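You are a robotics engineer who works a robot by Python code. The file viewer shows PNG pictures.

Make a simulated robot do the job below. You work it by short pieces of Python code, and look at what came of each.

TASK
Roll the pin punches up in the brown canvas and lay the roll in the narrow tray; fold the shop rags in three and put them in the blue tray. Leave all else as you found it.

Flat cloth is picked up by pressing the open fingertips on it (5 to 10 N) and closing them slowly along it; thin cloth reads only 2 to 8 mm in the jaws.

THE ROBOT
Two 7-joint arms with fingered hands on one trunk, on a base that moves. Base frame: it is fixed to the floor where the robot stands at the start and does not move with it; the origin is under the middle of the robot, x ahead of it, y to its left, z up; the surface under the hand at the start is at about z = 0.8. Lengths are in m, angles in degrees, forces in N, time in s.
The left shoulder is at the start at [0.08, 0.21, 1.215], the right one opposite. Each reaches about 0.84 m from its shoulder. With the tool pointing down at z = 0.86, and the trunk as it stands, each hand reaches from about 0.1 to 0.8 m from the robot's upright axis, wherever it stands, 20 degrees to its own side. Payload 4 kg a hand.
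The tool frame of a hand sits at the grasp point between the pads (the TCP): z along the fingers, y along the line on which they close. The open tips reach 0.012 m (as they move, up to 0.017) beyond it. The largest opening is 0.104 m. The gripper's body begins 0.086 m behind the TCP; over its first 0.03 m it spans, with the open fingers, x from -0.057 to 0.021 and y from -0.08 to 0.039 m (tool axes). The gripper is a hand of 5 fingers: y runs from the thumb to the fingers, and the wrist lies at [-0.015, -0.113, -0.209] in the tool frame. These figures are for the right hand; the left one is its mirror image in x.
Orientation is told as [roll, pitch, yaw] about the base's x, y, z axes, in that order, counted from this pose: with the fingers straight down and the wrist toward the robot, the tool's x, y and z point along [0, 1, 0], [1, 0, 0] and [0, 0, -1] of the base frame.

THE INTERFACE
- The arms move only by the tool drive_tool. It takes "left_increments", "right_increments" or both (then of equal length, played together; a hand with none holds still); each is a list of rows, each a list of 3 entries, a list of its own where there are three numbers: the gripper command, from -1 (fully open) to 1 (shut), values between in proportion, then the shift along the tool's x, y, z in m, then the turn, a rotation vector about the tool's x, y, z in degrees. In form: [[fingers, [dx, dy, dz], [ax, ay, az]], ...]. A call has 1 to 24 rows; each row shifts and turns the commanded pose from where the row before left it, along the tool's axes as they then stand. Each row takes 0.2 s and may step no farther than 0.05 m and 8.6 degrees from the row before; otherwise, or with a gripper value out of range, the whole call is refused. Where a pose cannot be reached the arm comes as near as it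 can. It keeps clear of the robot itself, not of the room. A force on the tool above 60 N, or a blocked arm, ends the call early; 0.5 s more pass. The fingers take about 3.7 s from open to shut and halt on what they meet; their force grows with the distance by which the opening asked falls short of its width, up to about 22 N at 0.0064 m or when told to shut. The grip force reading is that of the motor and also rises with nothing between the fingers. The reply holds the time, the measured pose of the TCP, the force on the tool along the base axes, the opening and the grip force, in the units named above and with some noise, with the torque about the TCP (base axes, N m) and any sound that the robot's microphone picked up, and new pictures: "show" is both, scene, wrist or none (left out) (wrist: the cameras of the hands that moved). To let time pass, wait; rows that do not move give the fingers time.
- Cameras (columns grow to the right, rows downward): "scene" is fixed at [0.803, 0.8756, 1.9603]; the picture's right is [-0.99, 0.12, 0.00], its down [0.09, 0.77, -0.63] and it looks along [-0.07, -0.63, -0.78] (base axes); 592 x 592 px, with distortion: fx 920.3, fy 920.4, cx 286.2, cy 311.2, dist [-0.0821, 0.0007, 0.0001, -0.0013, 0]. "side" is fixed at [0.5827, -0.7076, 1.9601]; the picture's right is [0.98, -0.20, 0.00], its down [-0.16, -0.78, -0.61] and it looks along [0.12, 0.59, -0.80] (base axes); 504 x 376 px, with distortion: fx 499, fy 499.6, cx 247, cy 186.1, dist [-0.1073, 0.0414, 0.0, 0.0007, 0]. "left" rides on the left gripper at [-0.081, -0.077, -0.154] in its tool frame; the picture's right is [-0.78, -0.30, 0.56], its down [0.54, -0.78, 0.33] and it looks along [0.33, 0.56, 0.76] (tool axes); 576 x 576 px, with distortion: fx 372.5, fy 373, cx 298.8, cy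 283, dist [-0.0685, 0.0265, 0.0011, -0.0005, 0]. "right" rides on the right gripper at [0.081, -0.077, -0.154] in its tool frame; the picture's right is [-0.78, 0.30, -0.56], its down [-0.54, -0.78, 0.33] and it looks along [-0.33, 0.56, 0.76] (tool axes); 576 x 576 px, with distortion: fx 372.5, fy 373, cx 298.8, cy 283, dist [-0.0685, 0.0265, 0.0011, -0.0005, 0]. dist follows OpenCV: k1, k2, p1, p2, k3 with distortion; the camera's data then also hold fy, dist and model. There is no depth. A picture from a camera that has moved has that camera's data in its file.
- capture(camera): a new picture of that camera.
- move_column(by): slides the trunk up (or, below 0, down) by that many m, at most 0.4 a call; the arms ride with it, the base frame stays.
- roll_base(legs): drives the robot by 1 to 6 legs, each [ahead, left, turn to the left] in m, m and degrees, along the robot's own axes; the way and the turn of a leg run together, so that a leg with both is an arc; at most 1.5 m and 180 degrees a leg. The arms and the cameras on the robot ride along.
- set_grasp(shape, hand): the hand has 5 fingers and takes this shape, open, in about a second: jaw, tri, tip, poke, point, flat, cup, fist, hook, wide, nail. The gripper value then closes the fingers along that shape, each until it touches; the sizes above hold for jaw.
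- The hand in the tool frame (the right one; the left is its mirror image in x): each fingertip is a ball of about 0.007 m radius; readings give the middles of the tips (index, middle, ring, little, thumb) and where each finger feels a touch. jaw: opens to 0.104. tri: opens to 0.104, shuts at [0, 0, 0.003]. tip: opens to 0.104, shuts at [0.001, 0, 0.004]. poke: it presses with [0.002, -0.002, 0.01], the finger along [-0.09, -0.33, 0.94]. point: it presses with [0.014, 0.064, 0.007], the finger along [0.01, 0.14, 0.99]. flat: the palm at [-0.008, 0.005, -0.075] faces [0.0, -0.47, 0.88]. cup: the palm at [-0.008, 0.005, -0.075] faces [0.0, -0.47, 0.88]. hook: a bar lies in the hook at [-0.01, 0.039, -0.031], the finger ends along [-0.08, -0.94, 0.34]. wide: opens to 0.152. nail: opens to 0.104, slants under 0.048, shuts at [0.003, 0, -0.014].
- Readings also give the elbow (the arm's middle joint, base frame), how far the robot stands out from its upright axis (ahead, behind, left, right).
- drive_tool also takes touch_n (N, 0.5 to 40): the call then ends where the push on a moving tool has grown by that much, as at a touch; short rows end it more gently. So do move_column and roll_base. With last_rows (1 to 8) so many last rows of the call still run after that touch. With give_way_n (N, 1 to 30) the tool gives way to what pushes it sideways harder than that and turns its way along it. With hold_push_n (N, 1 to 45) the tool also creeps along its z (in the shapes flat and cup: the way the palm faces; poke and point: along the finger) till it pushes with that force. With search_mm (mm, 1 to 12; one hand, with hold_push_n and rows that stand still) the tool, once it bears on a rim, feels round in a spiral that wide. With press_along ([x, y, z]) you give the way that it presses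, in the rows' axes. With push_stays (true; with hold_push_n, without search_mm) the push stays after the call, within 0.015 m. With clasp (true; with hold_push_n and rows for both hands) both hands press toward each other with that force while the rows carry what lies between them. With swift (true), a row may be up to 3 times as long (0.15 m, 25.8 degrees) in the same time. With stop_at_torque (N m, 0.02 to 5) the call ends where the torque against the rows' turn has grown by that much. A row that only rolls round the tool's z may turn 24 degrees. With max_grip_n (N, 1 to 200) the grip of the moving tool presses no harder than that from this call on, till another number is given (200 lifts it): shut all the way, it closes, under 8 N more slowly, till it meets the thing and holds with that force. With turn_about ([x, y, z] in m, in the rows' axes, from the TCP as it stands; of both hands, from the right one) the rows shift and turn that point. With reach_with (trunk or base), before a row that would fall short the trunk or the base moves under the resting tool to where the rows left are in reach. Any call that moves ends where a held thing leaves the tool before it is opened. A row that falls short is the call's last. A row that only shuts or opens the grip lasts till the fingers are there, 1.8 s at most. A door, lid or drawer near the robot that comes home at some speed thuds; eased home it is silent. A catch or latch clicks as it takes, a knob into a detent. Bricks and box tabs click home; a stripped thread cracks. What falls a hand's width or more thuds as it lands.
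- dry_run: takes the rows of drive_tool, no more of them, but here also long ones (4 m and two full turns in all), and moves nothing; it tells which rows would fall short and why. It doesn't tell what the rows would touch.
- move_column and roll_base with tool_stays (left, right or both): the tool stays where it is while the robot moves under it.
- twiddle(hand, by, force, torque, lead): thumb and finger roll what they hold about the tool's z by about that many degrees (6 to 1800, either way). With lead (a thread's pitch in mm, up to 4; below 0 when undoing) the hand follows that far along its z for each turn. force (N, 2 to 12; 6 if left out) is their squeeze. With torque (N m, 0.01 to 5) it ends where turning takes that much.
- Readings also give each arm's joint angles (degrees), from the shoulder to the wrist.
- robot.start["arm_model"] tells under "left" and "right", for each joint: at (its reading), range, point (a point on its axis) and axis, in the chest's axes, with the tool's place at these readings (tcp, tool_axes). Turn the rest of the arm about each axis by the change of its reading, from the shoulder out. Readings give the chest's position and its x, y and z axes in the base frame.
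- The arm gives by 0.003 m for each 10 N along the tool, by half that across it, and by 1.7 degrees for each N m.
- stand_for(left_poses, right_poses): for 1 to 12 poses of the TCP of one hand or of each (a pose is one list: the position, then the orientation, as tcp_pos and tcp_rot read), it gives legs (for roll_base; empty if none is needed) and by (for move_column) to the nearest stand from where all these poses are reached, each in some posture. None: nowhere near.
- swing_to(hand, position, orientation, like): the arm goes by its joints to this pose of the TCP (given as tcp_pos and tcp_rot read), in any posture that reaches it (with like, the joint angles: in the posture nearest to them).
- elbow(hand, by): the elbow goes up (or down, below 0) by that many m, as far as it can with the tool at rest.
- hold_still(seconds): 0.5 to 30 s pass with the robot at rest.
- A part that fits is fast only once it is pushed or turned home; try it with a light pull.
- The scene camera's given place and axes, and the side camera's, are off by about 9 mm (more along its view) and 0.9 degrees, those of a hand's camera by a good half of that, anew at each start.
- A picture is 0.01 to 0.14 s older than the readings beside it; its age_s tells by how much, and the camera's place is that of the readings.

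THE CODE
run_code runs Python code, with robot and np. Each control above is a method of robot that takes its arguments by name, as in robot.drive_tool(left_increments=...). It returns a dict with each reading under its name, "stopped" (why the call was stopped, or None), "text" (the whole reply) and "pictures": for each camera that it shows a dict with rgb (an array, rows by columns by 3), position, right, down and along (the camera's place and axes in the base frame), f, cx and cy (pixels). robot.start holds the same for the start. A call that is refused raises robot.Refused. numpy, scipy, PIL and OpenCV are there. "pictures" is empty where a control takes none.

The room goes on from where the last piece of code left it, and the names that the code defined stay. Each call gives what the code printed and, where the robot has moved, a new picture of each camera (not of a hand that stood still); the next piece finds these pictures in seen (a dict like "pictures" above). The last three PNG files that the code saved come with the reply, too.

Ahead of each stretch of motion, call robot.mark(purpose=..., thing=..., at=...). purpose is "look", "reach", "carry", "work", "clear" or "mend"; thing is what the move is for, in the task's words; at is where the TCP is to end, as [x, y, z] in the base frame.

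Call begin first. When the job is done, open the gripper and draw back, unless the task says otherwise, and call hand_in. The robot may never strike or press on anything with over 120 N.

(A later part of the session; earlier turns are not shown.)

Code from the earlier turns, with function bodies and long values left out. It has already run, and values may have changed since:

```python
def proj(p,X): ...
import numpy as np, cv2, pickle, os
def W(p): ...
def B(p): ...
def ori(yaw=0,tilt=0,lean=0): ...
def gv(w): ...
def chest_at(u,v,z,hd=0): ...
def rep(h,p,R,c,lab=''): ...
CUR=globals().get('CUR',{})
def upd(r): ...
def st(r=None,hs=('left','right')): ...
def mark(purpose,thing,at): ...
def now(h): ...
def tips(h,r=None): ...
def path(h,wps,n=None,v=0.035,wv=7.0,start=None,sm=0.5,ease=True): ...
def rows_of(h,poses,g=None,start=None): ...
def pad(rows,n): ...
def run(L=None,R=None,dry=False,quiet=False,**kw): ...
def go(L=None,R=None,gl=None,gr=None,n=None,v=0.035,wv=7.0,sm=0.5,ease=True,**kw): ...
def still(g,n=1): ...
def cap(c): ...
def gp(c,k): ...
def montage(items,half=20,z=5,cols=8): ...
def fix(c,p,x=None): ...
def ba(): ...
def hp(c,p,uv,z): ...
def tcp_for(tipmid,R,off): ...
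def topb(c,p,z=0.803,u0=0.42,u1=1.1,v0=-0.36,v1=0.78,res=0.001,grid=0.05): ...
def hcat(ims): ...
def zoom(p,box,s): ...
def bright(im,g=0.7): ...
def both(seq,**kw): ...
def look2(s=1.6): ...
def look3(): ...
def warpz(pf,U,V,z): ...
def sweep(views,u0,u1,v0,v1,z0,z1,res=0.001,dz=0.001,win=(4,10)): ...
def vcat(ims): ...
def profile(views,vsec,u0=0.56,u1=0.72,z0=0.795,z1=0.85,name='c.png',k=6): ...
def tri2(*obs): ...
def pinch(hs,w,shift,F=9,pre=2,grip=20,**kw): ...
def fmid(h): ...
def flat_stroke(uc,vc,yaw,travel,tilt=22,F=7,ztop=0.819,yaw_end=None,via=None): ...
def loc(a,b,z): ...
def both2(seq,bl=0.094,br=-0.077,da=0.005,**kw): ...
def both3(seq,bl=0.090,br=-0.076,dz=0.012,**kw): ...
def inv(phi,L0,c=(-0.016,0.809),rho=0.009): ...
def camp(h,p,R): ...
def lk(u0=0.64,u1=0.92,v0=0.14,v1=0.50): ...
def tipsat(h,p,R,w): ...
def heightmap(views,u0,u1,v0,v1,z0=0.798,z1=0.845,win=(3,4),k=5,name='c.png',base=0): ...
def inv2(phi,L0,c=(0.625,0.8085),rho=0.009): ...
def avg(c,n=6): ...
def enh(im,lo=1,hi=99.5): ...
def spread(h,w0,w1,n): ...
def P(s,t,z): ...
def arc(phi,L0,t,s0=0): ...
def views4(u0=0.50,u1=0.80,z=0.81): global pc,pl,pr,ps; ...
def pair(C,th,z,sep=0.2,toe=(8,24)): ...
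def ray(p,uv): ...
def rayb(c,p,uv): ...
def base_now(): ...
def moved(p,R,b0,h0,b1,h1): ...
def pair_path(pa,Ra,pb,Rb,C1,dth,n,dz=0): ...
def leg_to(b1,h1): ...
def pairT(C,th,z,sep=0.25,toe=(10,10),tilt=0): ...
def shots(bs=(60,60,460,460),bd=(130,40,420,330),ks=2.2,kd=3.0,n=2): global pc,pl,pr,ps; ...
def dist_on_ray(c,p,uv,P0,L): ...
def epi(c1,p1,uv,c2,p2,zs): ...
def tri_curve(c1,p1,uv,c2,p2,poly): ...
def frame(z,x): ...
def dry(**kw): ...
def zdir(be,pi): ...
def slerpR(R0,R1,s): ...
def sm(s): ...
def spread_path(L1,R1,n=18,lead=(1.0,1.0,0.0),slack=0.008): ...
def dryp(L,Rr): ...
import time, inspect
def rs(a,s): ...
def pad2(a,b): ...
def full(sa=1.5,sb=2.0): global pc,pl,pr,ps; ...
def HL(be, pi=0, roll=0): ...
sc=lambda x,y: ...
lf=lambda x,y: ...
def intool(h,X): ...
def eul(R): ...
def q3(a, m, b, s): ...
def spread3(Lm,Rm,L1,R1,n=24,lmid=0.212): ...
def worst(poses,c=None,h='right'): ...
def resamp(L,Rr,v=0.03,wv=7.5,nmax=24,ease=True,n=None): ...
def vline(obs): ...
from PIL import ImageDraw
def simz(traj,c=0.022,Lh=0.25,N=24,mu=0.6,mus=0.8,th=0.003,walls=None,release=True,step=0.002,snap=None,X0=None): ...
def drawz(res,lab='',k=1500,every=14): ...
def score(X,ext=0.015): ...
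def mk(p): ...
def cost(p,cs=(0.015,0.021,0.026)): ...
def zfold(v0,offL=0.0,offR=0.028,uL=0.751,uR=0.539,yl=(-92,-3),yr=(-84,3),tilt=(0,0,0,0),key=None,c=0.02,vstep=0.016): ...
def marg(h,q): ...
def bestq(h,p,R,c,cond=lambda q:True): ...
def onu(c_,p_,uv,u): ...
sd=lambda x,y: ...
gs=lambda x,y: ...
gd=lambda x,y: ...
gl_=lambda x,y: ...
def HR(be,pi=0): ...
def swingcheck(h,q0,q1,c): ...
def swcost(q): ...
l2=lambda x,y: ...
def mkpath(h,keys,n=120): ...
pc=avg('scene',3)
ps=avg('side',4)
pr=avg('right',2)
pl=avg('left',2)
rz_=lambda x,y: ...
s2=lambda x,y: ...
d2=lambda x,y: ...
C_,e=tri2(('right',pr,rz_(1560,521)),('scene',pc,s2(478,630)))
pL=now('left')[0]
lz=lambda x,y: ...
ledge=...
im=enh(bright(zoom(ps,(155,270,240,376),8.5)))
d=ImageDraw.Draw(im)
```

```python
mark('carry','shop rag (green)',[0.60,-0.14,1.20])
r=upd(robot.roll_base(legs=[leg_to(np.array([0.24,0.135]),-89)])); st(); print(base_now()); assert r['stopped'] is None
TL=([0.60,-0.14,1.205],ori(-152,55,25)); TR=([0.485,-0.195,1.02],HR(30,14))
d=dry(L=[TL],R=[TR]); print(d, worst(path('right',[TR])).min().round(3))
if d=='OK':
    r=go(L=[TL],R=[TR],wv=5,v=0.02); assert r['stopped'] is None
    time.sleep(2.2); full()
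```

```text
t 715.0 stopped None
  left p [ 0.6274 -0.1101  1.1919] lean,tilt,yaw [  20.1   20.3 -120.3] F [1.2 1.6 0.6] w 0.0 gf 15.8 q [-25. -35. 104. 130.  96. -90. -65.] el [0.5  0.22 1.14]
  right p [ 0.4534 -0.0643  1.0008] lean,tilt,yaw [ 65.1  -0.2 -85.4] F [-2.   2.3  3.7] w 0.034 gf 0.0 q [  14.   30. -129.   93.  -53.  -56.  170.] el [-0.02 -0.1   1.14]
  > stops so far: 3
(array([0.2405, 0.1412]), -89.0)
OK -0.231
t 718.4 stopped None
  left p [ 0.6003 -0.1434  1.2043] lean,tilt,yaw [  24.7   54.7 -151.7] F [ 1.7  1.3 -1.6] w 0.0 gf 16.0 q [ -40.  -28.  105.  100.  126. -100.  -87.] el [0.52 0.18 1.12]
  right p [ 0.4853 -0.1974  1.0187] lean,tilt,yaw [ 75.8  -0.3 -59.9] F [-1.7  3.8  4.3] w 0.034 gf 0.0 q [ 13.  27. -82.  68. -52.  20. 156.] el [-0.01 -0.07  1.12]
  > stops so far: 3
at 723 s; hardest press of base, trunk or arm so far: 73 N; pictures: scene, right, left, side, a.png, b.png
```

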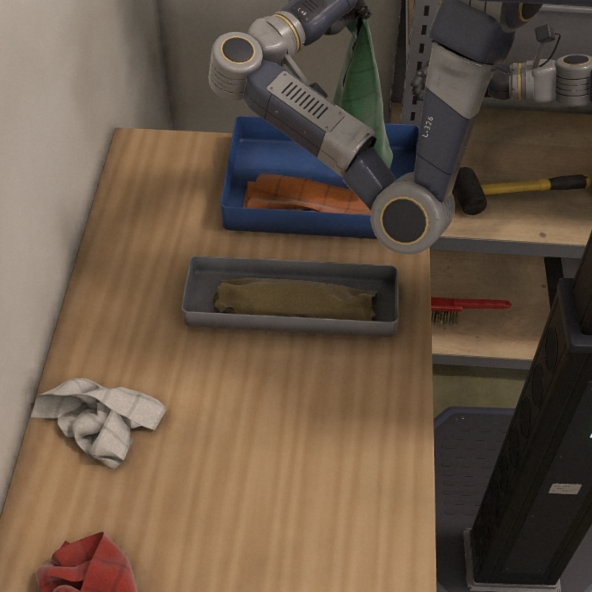

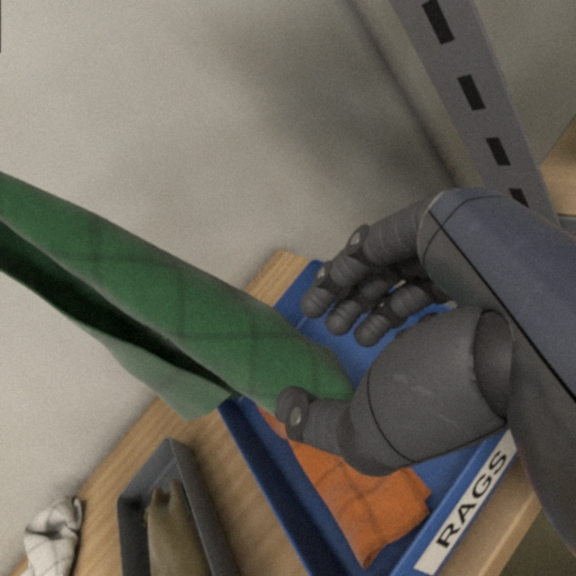

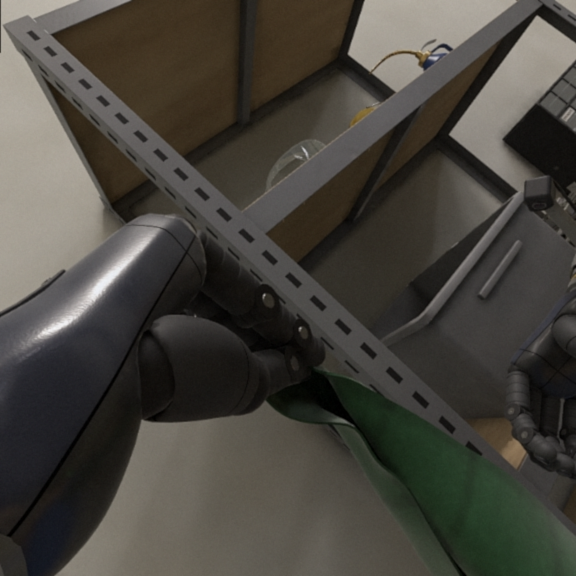

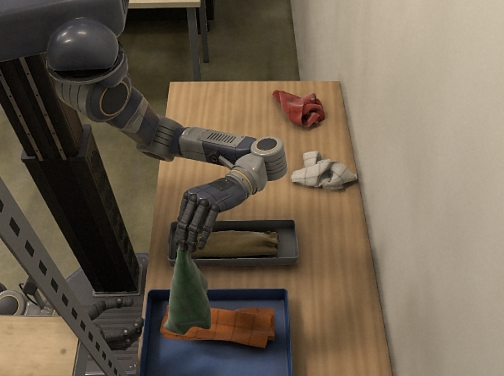

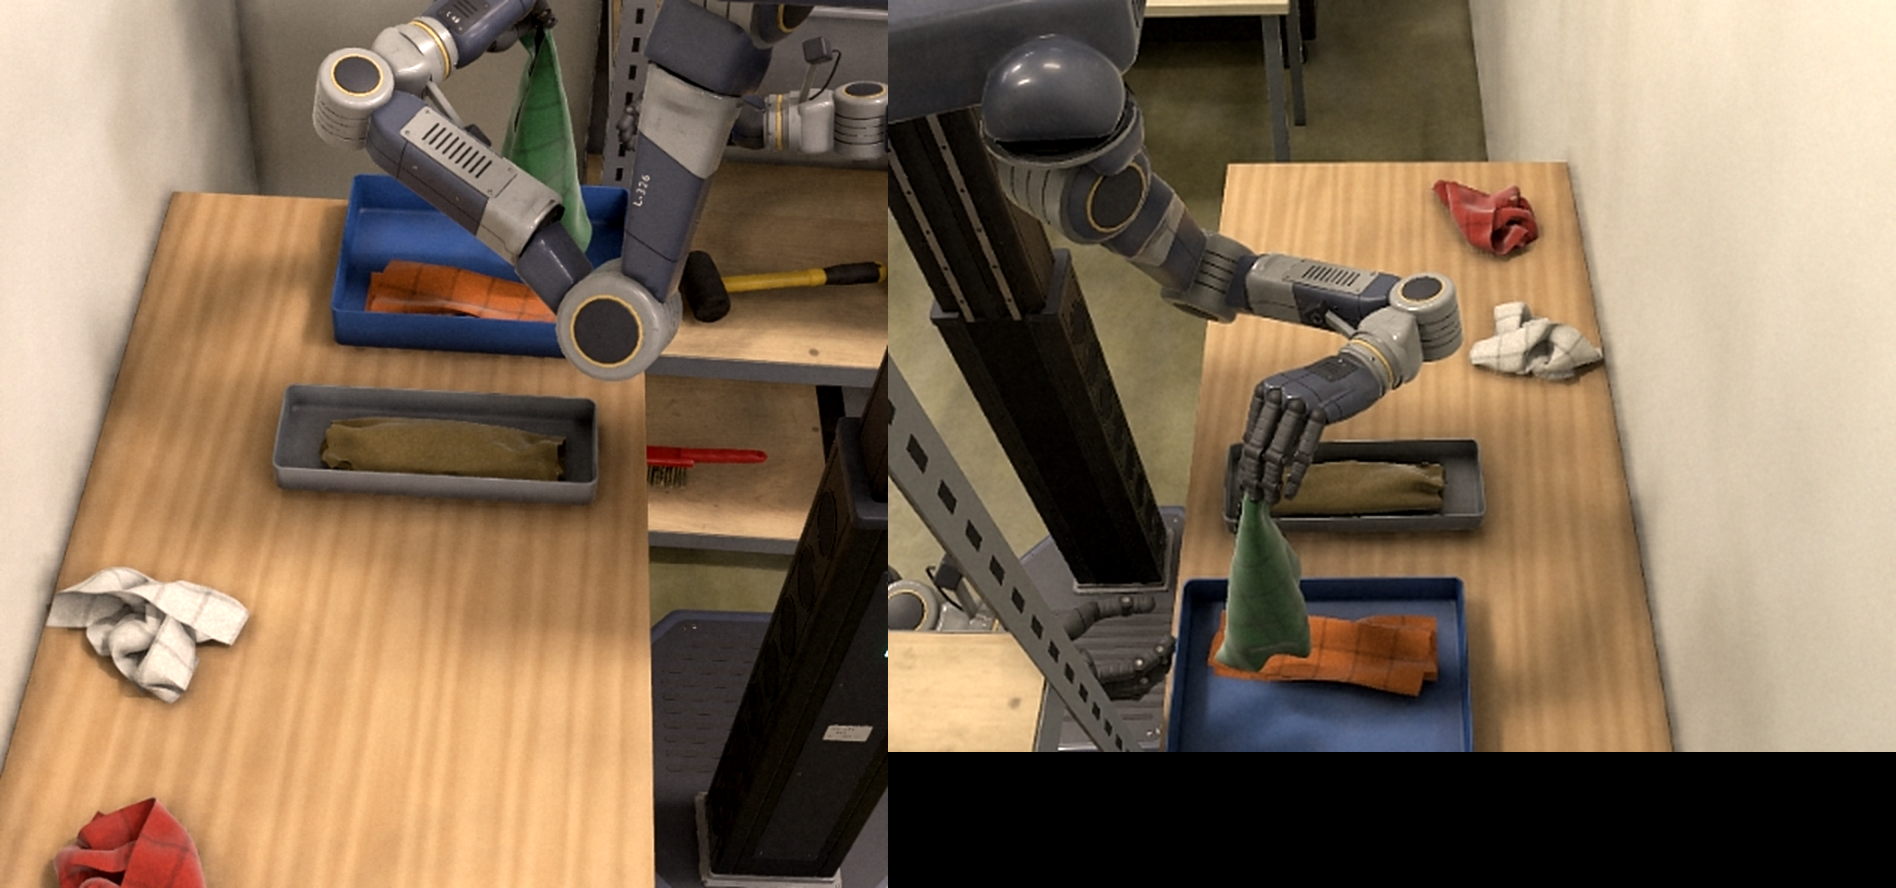

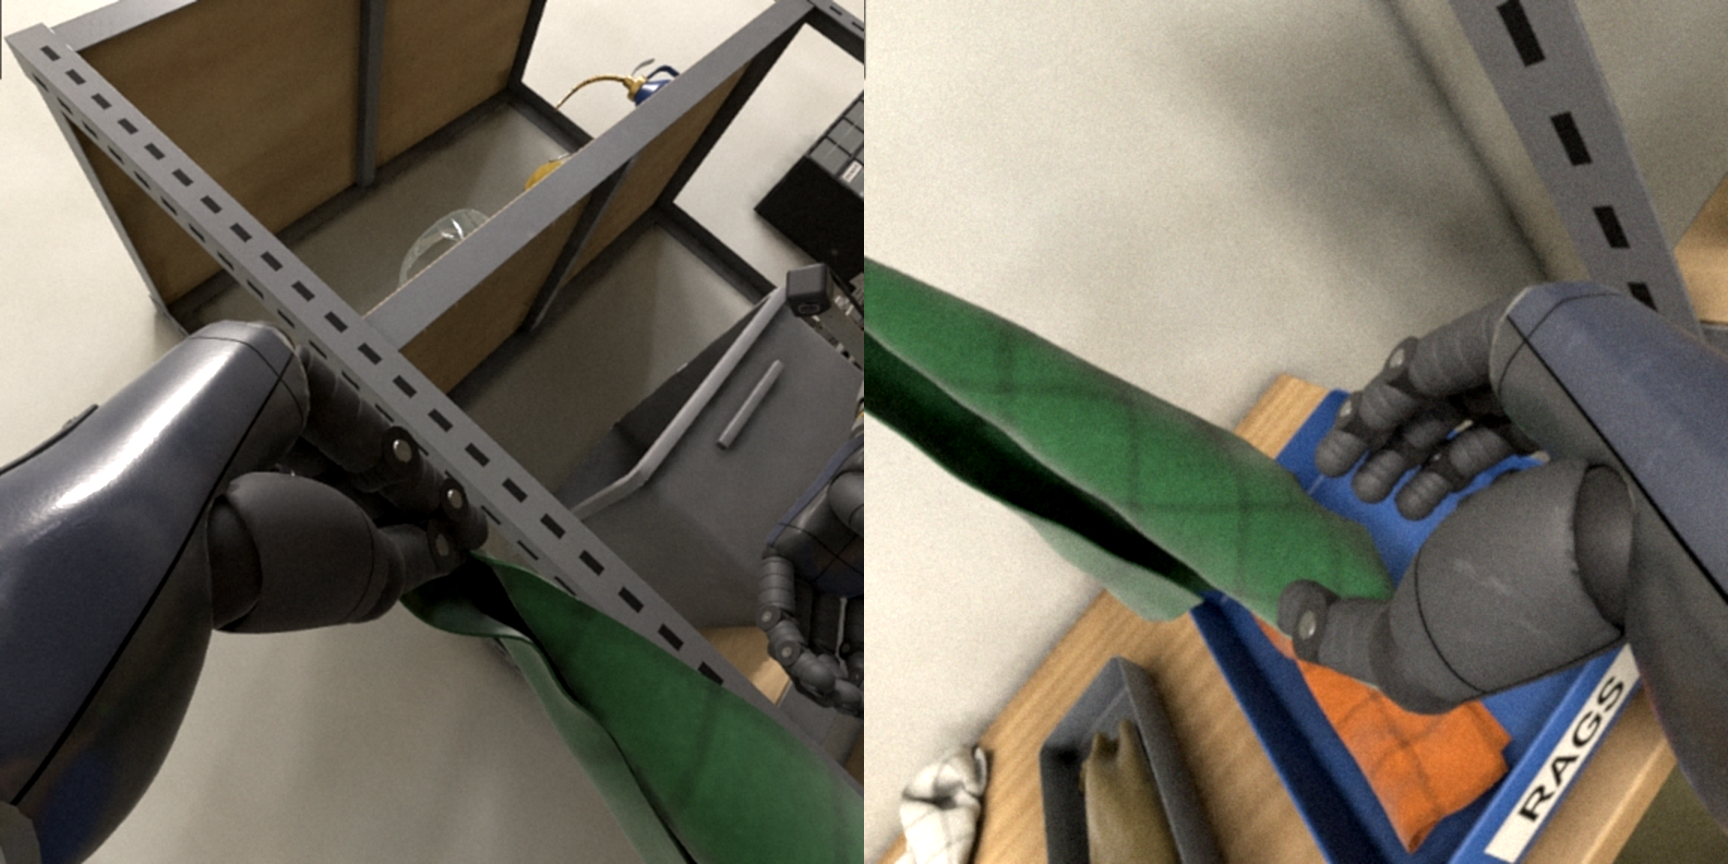

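```python
pc=avg('scene',3); ps=avg('side',4); pr=avg('right',2); pl=avg('left',2)
hcat([enh(bright(zoom(pc,(315,0,415,180),5.5))),enh(bright(zoom(ps,(145,235,230,345),9)))]).save('a.png')
hcat([enh(bright(zoom(pl,(250,340,576,576),2.8),0.55)),enh(bright(zoom(pr,(0,160,380,480),2.6),0.55))]).save('b.png')
```

```text
at 724 s; hardest press of base, trunk or arm so far: 73 N; pictures: a.png, b.png
```

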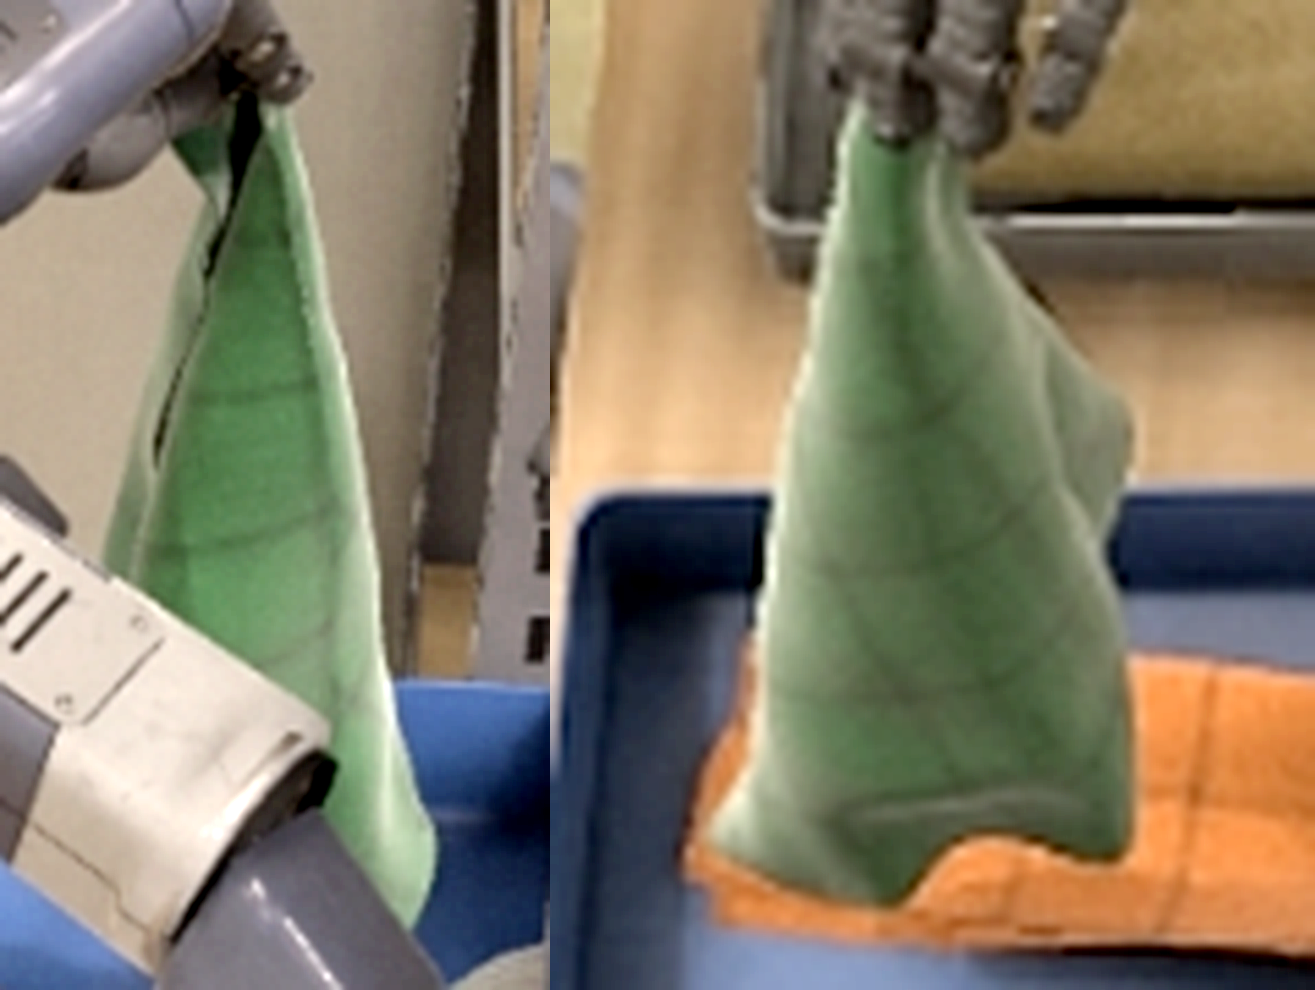

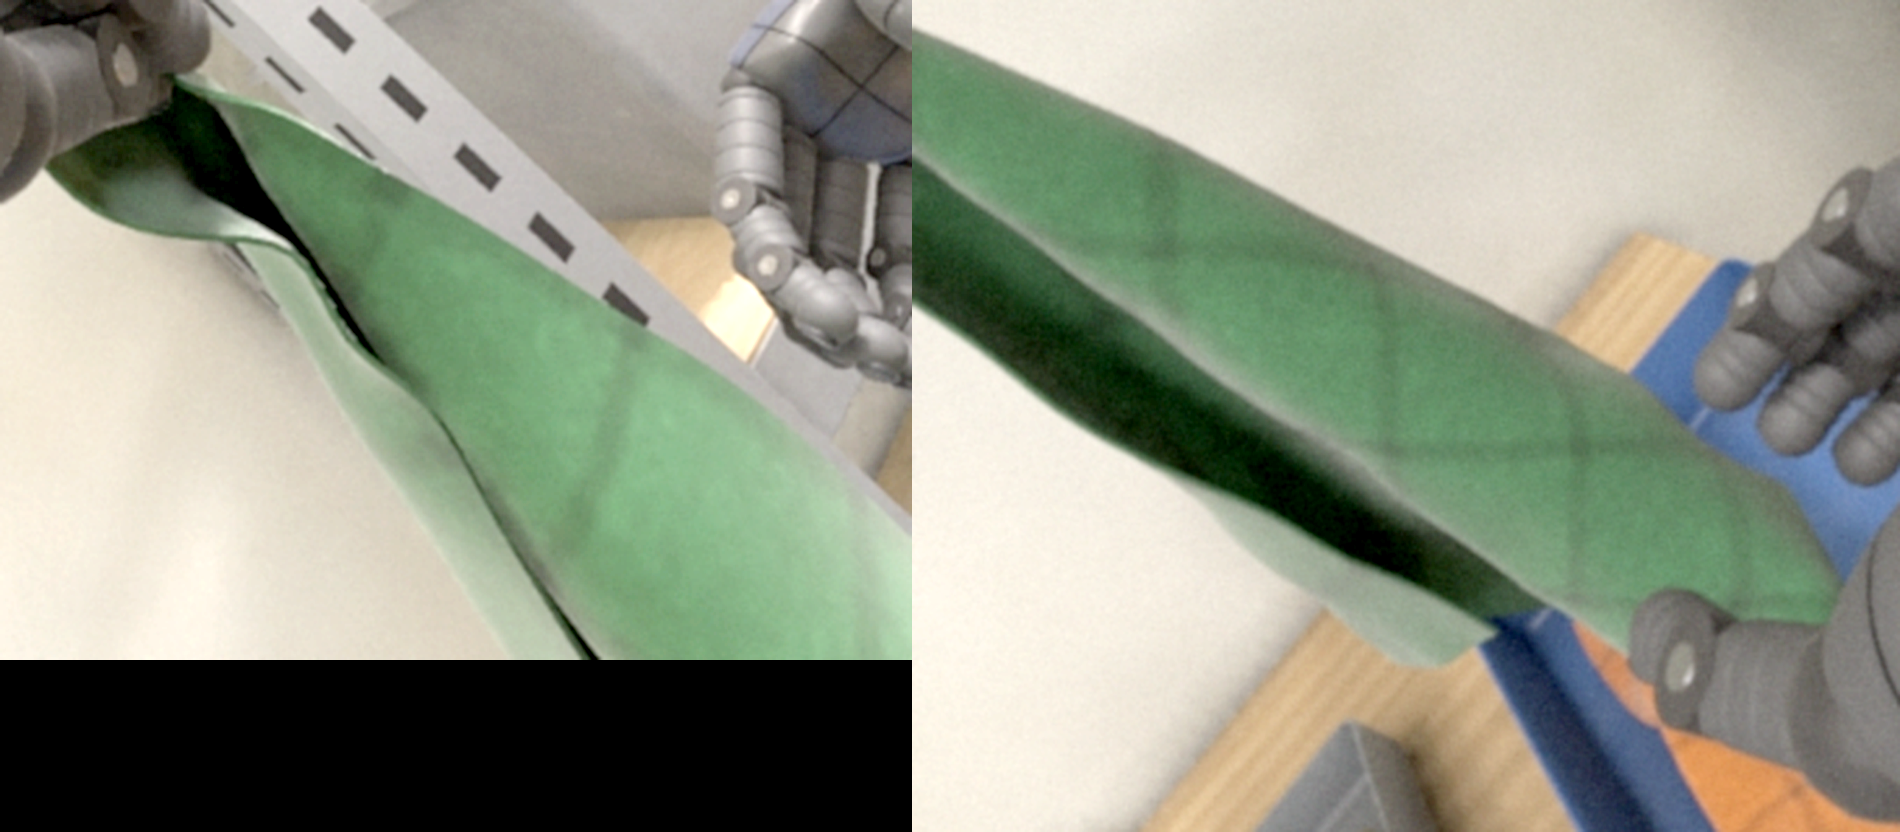

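```python
rz_=lambda x,y:((x-912)/2.6,160+y/2.6); lz=lambda x,y:(250+x/2.8,340+y/2.8); s2=lambda x,y:(315+x/5.5,y/5.5)
ledge=[lz(*q) for q in [(180,82),(280,110),(390,172),(520,248),(650,325),(780,415),(912,520)]]
sedge=[s2(*q) for q in [(265,120),(295,250),(315,380),(330,510),(335,620),(340,700),(345,780)]]
pL=now('left')[0]
for q in [(1497,635),(1410,585),(1300,535),(1180,478),(1060,410),(912,305)]:
    print(q,tri_curve('right',pr,rz_(*q),'left',pl,ledge),tri_curve('right',pr,rz_(*q),'scene',pc,sedge))
print([dist_on_ray('right',pr,rz_(1497,635),pL,L_) for L_ in (0.21,0.22,0.23)])
print('cone near side',[tri_curve('right',pr,rz_(*q),'scene',pc,[s2(*w) for w in [(290,120),(330,300),(375,560),(400,740),(435,830)]]) for q in [(1580,450),(1390,360)]])
print('cone -u',[tri_curve('right',pr,rz_(*q),'side',ps,[(145+(x-550)/9,235+y/9) for x,y in [(850,110),(800,380),(765,600),(745,780),(705,840)]]) for q in [(1580,450),(1390,360),(1700,560)]])
```

```text
(1497, 635) (0.0348, array([ 0.5409, -0.1562,  1.0145])) (0.0004, array([ 0.5597, -0.1365,  0.9868]))
(1410, 585) (0.0214, array([ 0.5508, -0.1477,  1.0288])) (0.0004, array([ 0.5629, -0.1356,  1.0139]))
(1300, 535) (0.0074, array([ 0.5621, -0.1358,  1.0469])) (0.0004, array([ 0.566 , -0.1318,  1.0427]))
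(1180, 478) (0.0002, array([ 0.5697, -0.128 ,  1.0711])) (0.0002, array([ 0.5691, -0.1281,  1.0711]))
(1060, 410) (0.0002, array([ 0.5739, -0.1262,  1.0983])) (0.0006, array([ 0.5734, -0.1265,  1.0986]))
(912, 305) (0.0002, array([ 0.5808, -0.127 ,  1.1314])) (0.0006, array([ 0.5793, -0.1272,  1.131 ]))
[[array([ 0.448, -0.167,  1.062]), array([ 0.532, -0.144,  1.006])], [array([ 0.422, -0.175,  1.079]), array([ 0.557, -0.137,  0.989])], [array([ 0.403, -0.18 ,  1.092]), array([ 0.576, -0.132,  0.976])]]
cone near side [(0.0004, array([ 0.5511, -0.1866,  1.0074])), (0.0012, array([ 0.5603, -0.1758,  1.0544]))]
cone -u [(0.0004, array([ 0.5528, -0.1862,  1.0063])), (0.0002, array([ 0.5623, -0.1761,  1.0541])), (0.0006, array([ 0.5452, -0.1829,  0.9618]))]
at 724 s; hardest press of base, trunk or arm so far: 73 N; pictures: none, as the robot has not moved
```

```python
E_=np.array([0.560,-0.1365,0.987]); Rq=HR(10,10)
Tf=E_-Rq@np.array([-0.019,0.002,-0.016]); Tp=Tf-Rq[:,2]*0.042; print(Tf,Tp,Rq.round(2))
print(dry(R=[(Tp,Rq),(Tf,Rq)]))
mark('reach','shop rag (green)',Tf)
r=go(R=[(Tp-Rq[:,2]*0.015,Rq),(Tp,Rq)],gr=gv(0.028),v=0.02); assert r['stopped'] is None
time.sleep(1); pr=avg('right',2); pc=cap('scene'); ps=cap('side')
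enh(bright(zoom(pr,(100,200,420,480),3.5),0.55)).save('c.png')
print(proj(fix('right',pr),W(E_)))
```

```text
[ 0.5784 -0.1312  1.0029] [ 0.5377 -0.1384  1.0102] [[ 0.17  0.17  0.97]
 [ 0.03 -0.98  0.17]
 [ 0.98 -0.   -0.17]]
OK
t 725.5 stopped None
  right p [ 0.5376 -0.1382  1.0107] lean,tilt,yaw [ 80.2  -0.2 -80. ] F [-3.1  3.2  2.6] w 0.027 gf 0.0 q [-62.   5.  -4.  70.  35.   9.  51.] el [0.04 0.05 1.09]
  > stops so far: 3
[[309.8513 373.7109]]
at 726 s; hardest press of base, trunk or arm so far: 73 N; pictures: scene, right, side, c.png
```

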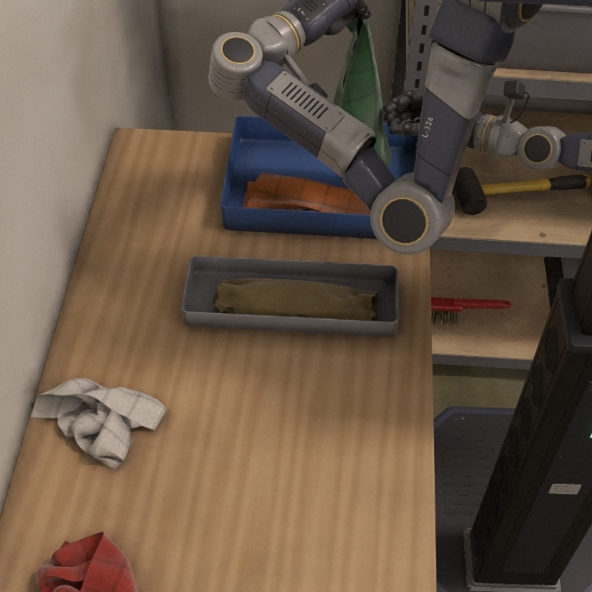

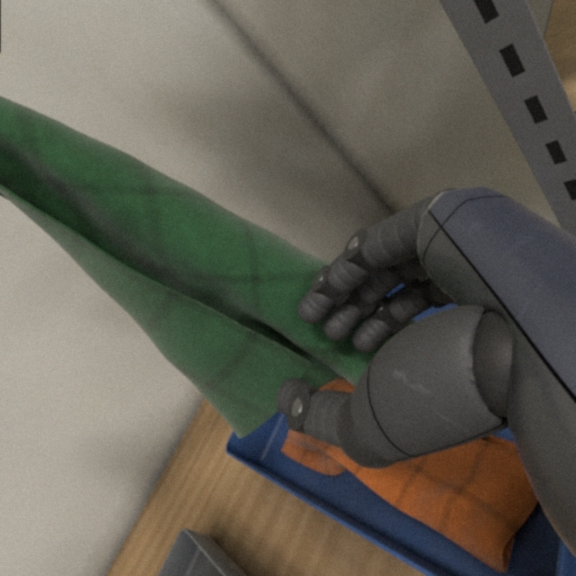

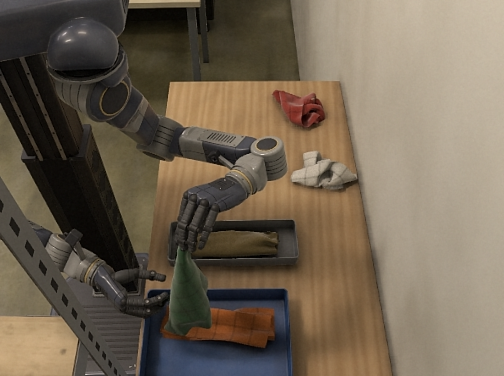

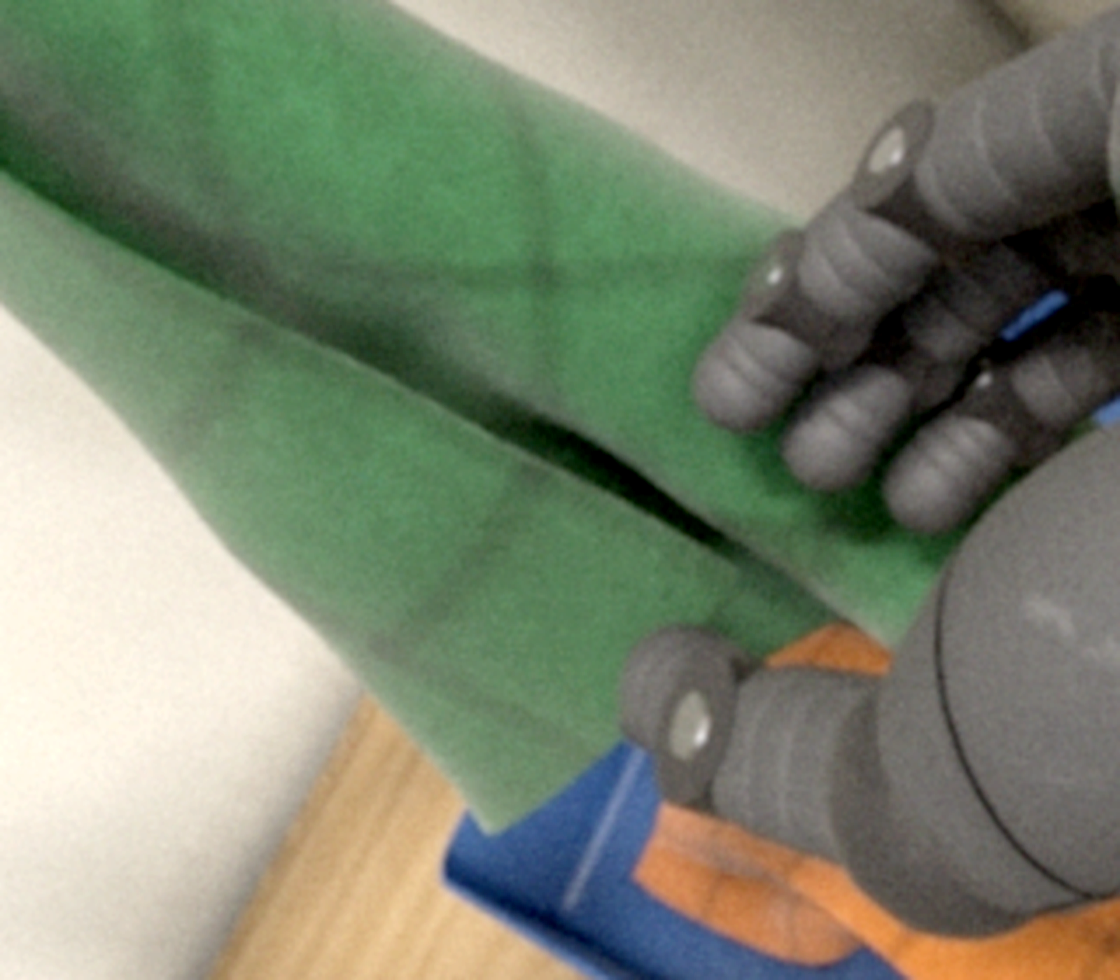

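```python
r3=lambda x,y:(100+x/3.5,200+y/3.5)
for q in [(740,560),(545,465),(265,318)]:
    e,X=tri_curve('right',pr,r3(*q),'scene',pc,sedge); print(q,e,X,intool('right',X))
o,dd=rayb('right',pr,r3(740,560)); o=np.array(B(fix('right',pr)['position']))
print([intool('right',o+dd*t).round(4) for t in (0.19,0.2,0.21,0.22,0.23)])
print(dist_on_ray('right',pr,r3(740,560),pL,0.221))
print('bottom',[intool('right',hp('right',pr,r3(490,833),z)).round(3) for z in (0.975,0.965,0.955)])
pc=avg('scene',3); enh(bright(zoom(pc,(335,60,425,180),8))).save('c.png')
```

```text
(740, 560) 0.0002 [ 0.5603 -0.1434  0.9897] [-0.017   0.0091  0.0247]
(545, 465) 0.0002 [ 0.5644 -0.1389  1.0254] [0.0189 0.0052 0.0234]
(265, 318) 0.0008 [ 0.5691 -0.1341  1.0691] [0.063  0.0012 0.0213]
[array([-0.0096,  0.0027,  0.0117]), array([-0.0142,  0.0066,  0.0197]), array([-0.0188,  0.0105,  0.0277]), array([-0.0234,  0.0143,  0.0357]), array([-0.0279,  0.0182,  0.0437])]
[array([ 0.409, -0.093,  1.105]), array([ 0.565, -0.145,  0.986])]
bottom [array([-0.021, -0.032,  0.087]), array([-0.029, -0.029,  0.104]), array([-0.036, -0.026,  0.12 ])]
at 726 s; hardest press of base, trunk or arm so far: 73 N; pictures: c.png
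```

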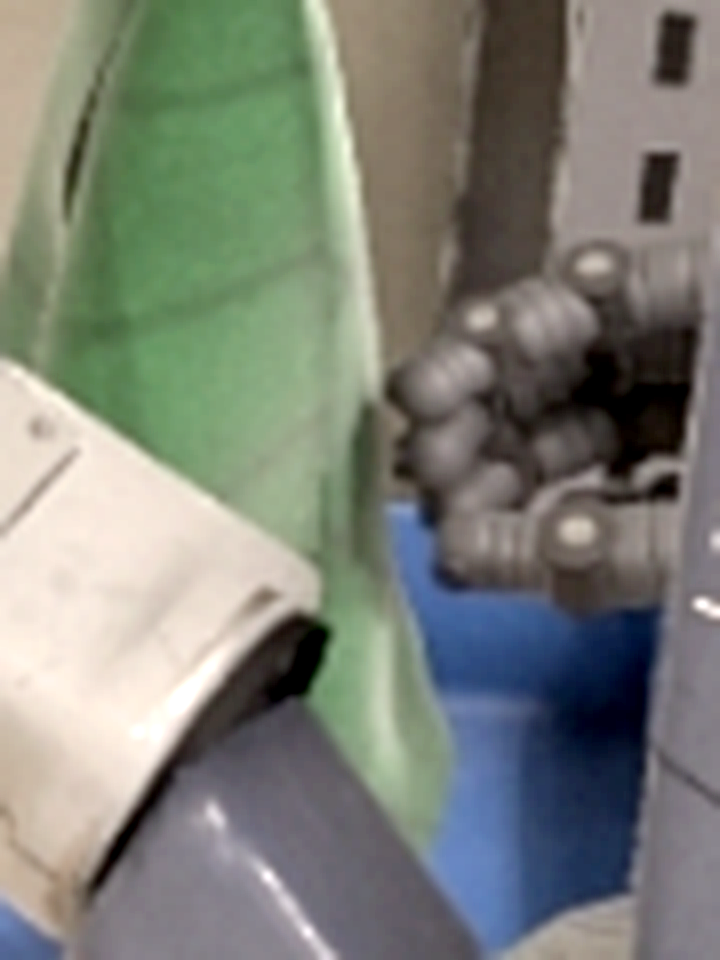

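```python
p,R=now('right'); T1=(p+R@np.array([0,0.003,0.022]),R); T2=(p+R@np.array([0.001,-0.001,0.042]),R)
r=go(R=[T1,T2],v=0.01); assert r['stopped'] is None
time.sleep(1); pr=avg('right',2); pc=avg('scene',2); ps=avg('side',2)
hcat([enh(bright(zoom(pr,(150,220,420,480),3.2),0.55)),enh(bright(zoom(pc,(335,60,425,180),6))),enh(bright(zoom(ps,(140,250,220,345),7)))]).save('c.png')
```

```text
t 727.1 stopped None
  right p [ 0.5787 -0.1303  1.0046] lean,tilt,yaw [ 80.2  -0.1 -80. ] F [-2.7  2.7  3. ] w 0.027 gf 0.0 q [-70.  12.  -0.  61.  44.  12.  42.] el [0.07 0.04 1.09]
  > stops so far: 3
at 727 s; hardest press of base, trunk or arm so far: 73 N; pictures: scene, right, side, c.png
```

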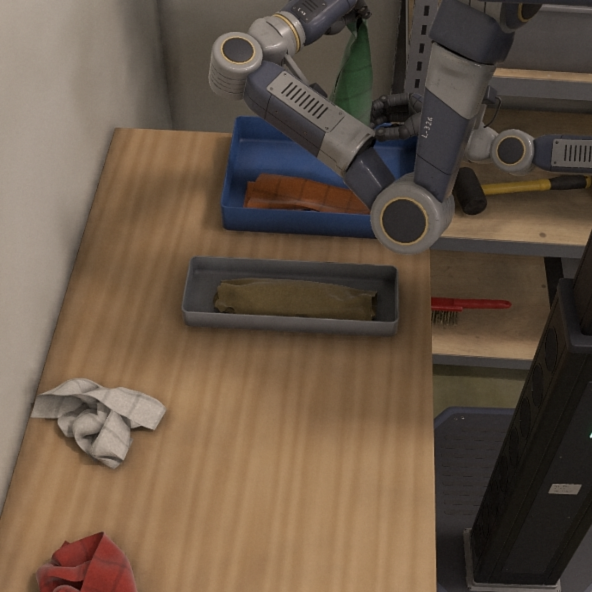

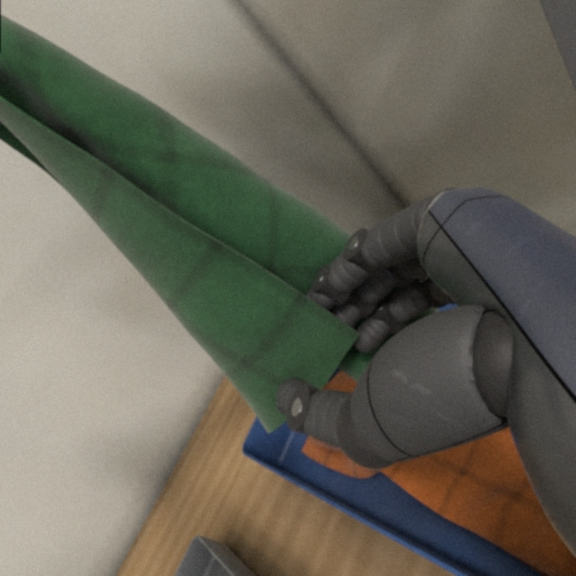

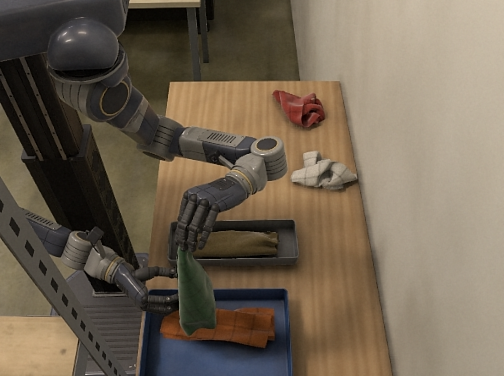

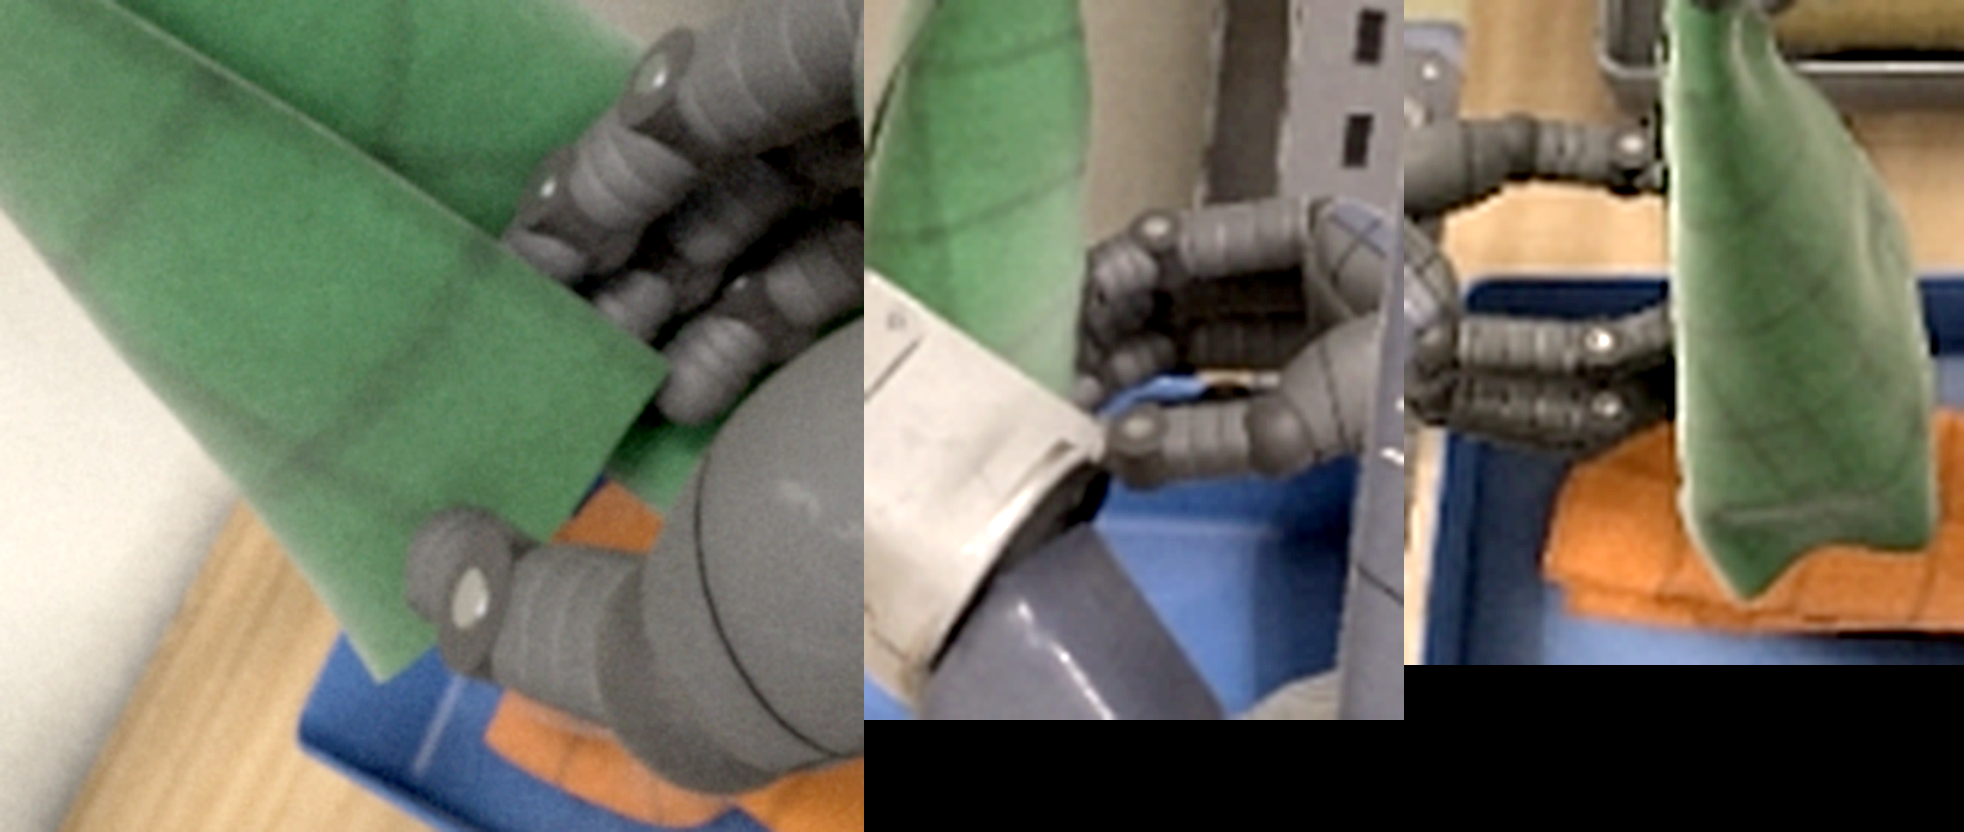

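```python
def toolray(h,pic,uv,ys=(0.0,0.006,0.012,0.018)):
    o=np.array(B(fix(h,pic)['position'])); _,dd=rayb(h,pic,uv); p,R=now(h); o=R.T@(o-p); dd=R.T@dd
    return [(o+dd*(y-o[1])/dd[1]).round(4).tolist() for y in ys]
print(toolray('right',pr,(358.4,333)))
r=run(None,[[1.0,[0,0.002,0.002],[0,0,0]],[1.0,[0,0.002,0.002],[0,0,0]]]+still(1.0,4),max_grip_n=16); assert r['stopped'] is None
time.sleep(0.5); pr=avg('right',2); pl=cap('left')
hcat([enh(bright(zoom(pr,(150,220,420,480),3.2),0.55)),enh(bright(zoom(pl,(230,300,480,530),3.2),0.55))]).save('c.png')
print(np.linalg.norm(now('left')[0]-now('right')[0]))
```

```text
[[0.0011, 0.0, -0.0355], [-0.0053, 0.006, -0.0267], [-0.0118, 0.012, -0.0178], [-0.0182, 0.018, -0.0089]]
t 729.1 stopped None
  right p [ 0.5825 -0.1337  1.0039] lean,tilt,yaw [ 80.1  -0.1 -79.9] F [-1.9  3.8  1.5] w 0.0 gf 16.3 q [-69.  13.  -1.  60.  43.  12.  44.] el [0.08 0.04 1.1 ]
  > stops so far: 3
0.2014101536665914
at 730 s; hardest press of base, trunk or arm so far: 73 N; pictures: scene, right, side, c.png
```

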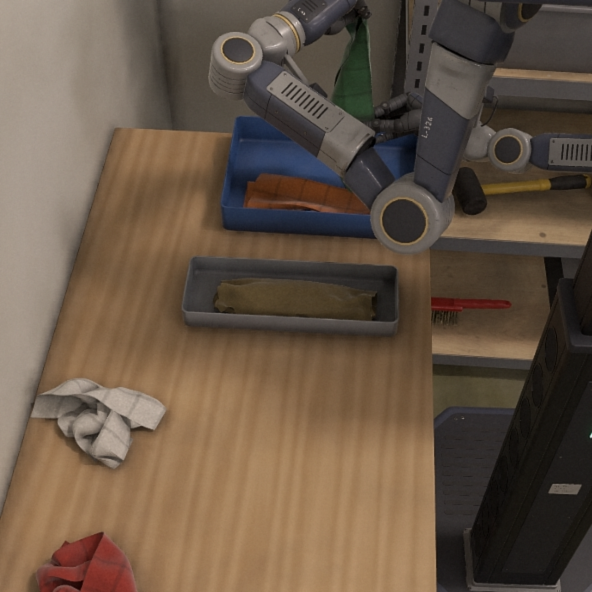

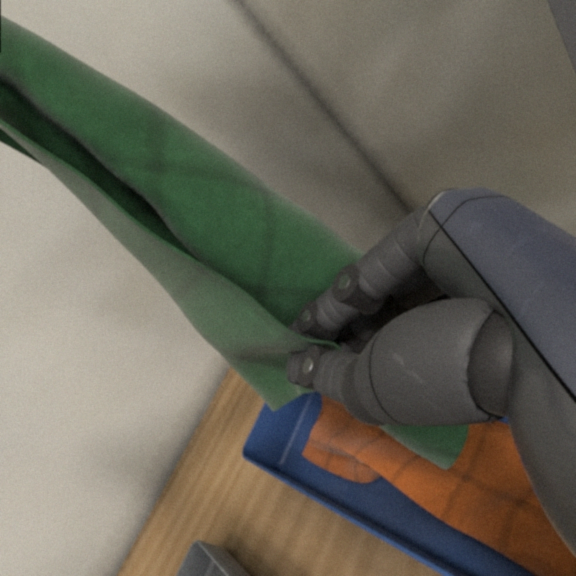

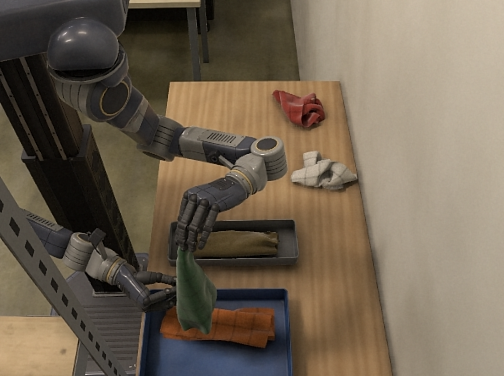

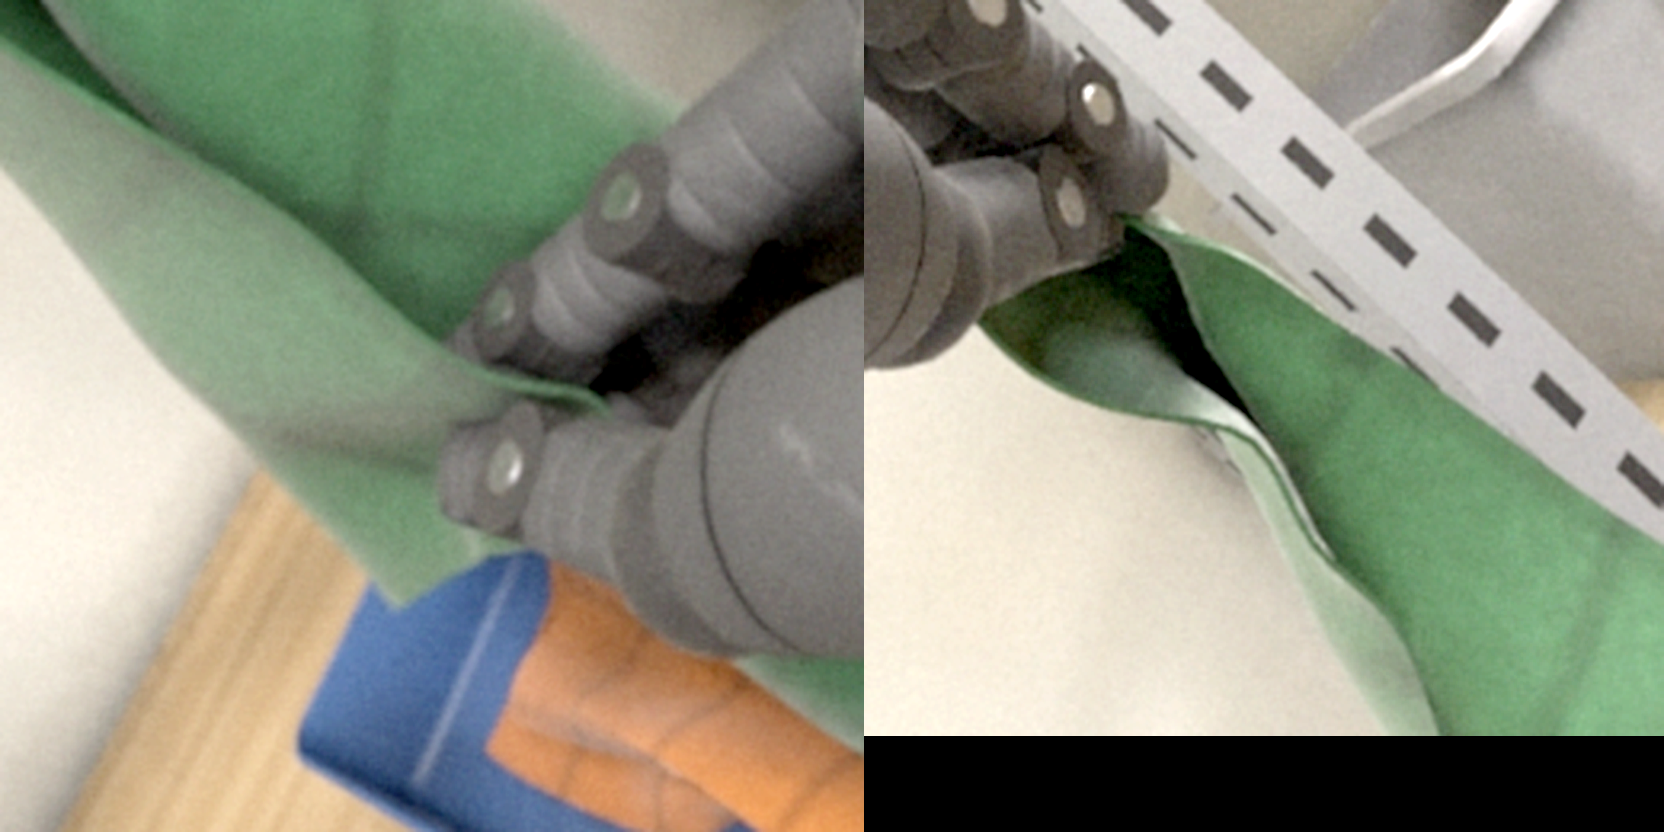

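```python
fin=(([0.737,-0.215,1.135],(-94,0,-5)),([0.543,-0.215,1.135],(-86,0,5)))
L,Rr=resamp(*spread3(([0.69,-0.18,1.21],(-122,27,10)),([0.555,-0.18,1.085],(-83,0,42)),*fin,lmid=0.186,n=100),wv=5.5,v=0.02)
d=dryp(L,Rr); print(d,worst(Rr).min().round(3))
if d=='OK':
    mark('work','shop rag (green)',L[-1][0])
    r=run(rows_of('left',L),rows_of('right',Rr)); assert r['stopped'] is None
    time.sleep(2); full()
```

```text
rows 16 load 0.93
OK -0.225
t 735.5 stopped None
  left p [ 0.7362 -0.2157  1.1351] lean,tilt,yaw [ -5.1   0.4 -94.1] F [0.4 3.1 0.3] w 0.0 gf 16.1 q [-74. -54. 115.  98.  75. -83. -24.] el [0.67 0.15 1.21]
  right p [ 0.5422 -0.2142  1.1351] lean,tilt,yaw [  5.1  -0.  -86.1] F [-0.1 -1.   1.6] w 0.0 gf 15.9 q [-79.  54.  17.  62. -44. -90.  55.] el [0.26 0.02 1.2 ]
  > stops so far: 3
at 738 s; hardest press of base, trunk or arm so far: 73 N; pictures: scene, right, left, side, a.png, b.png
```

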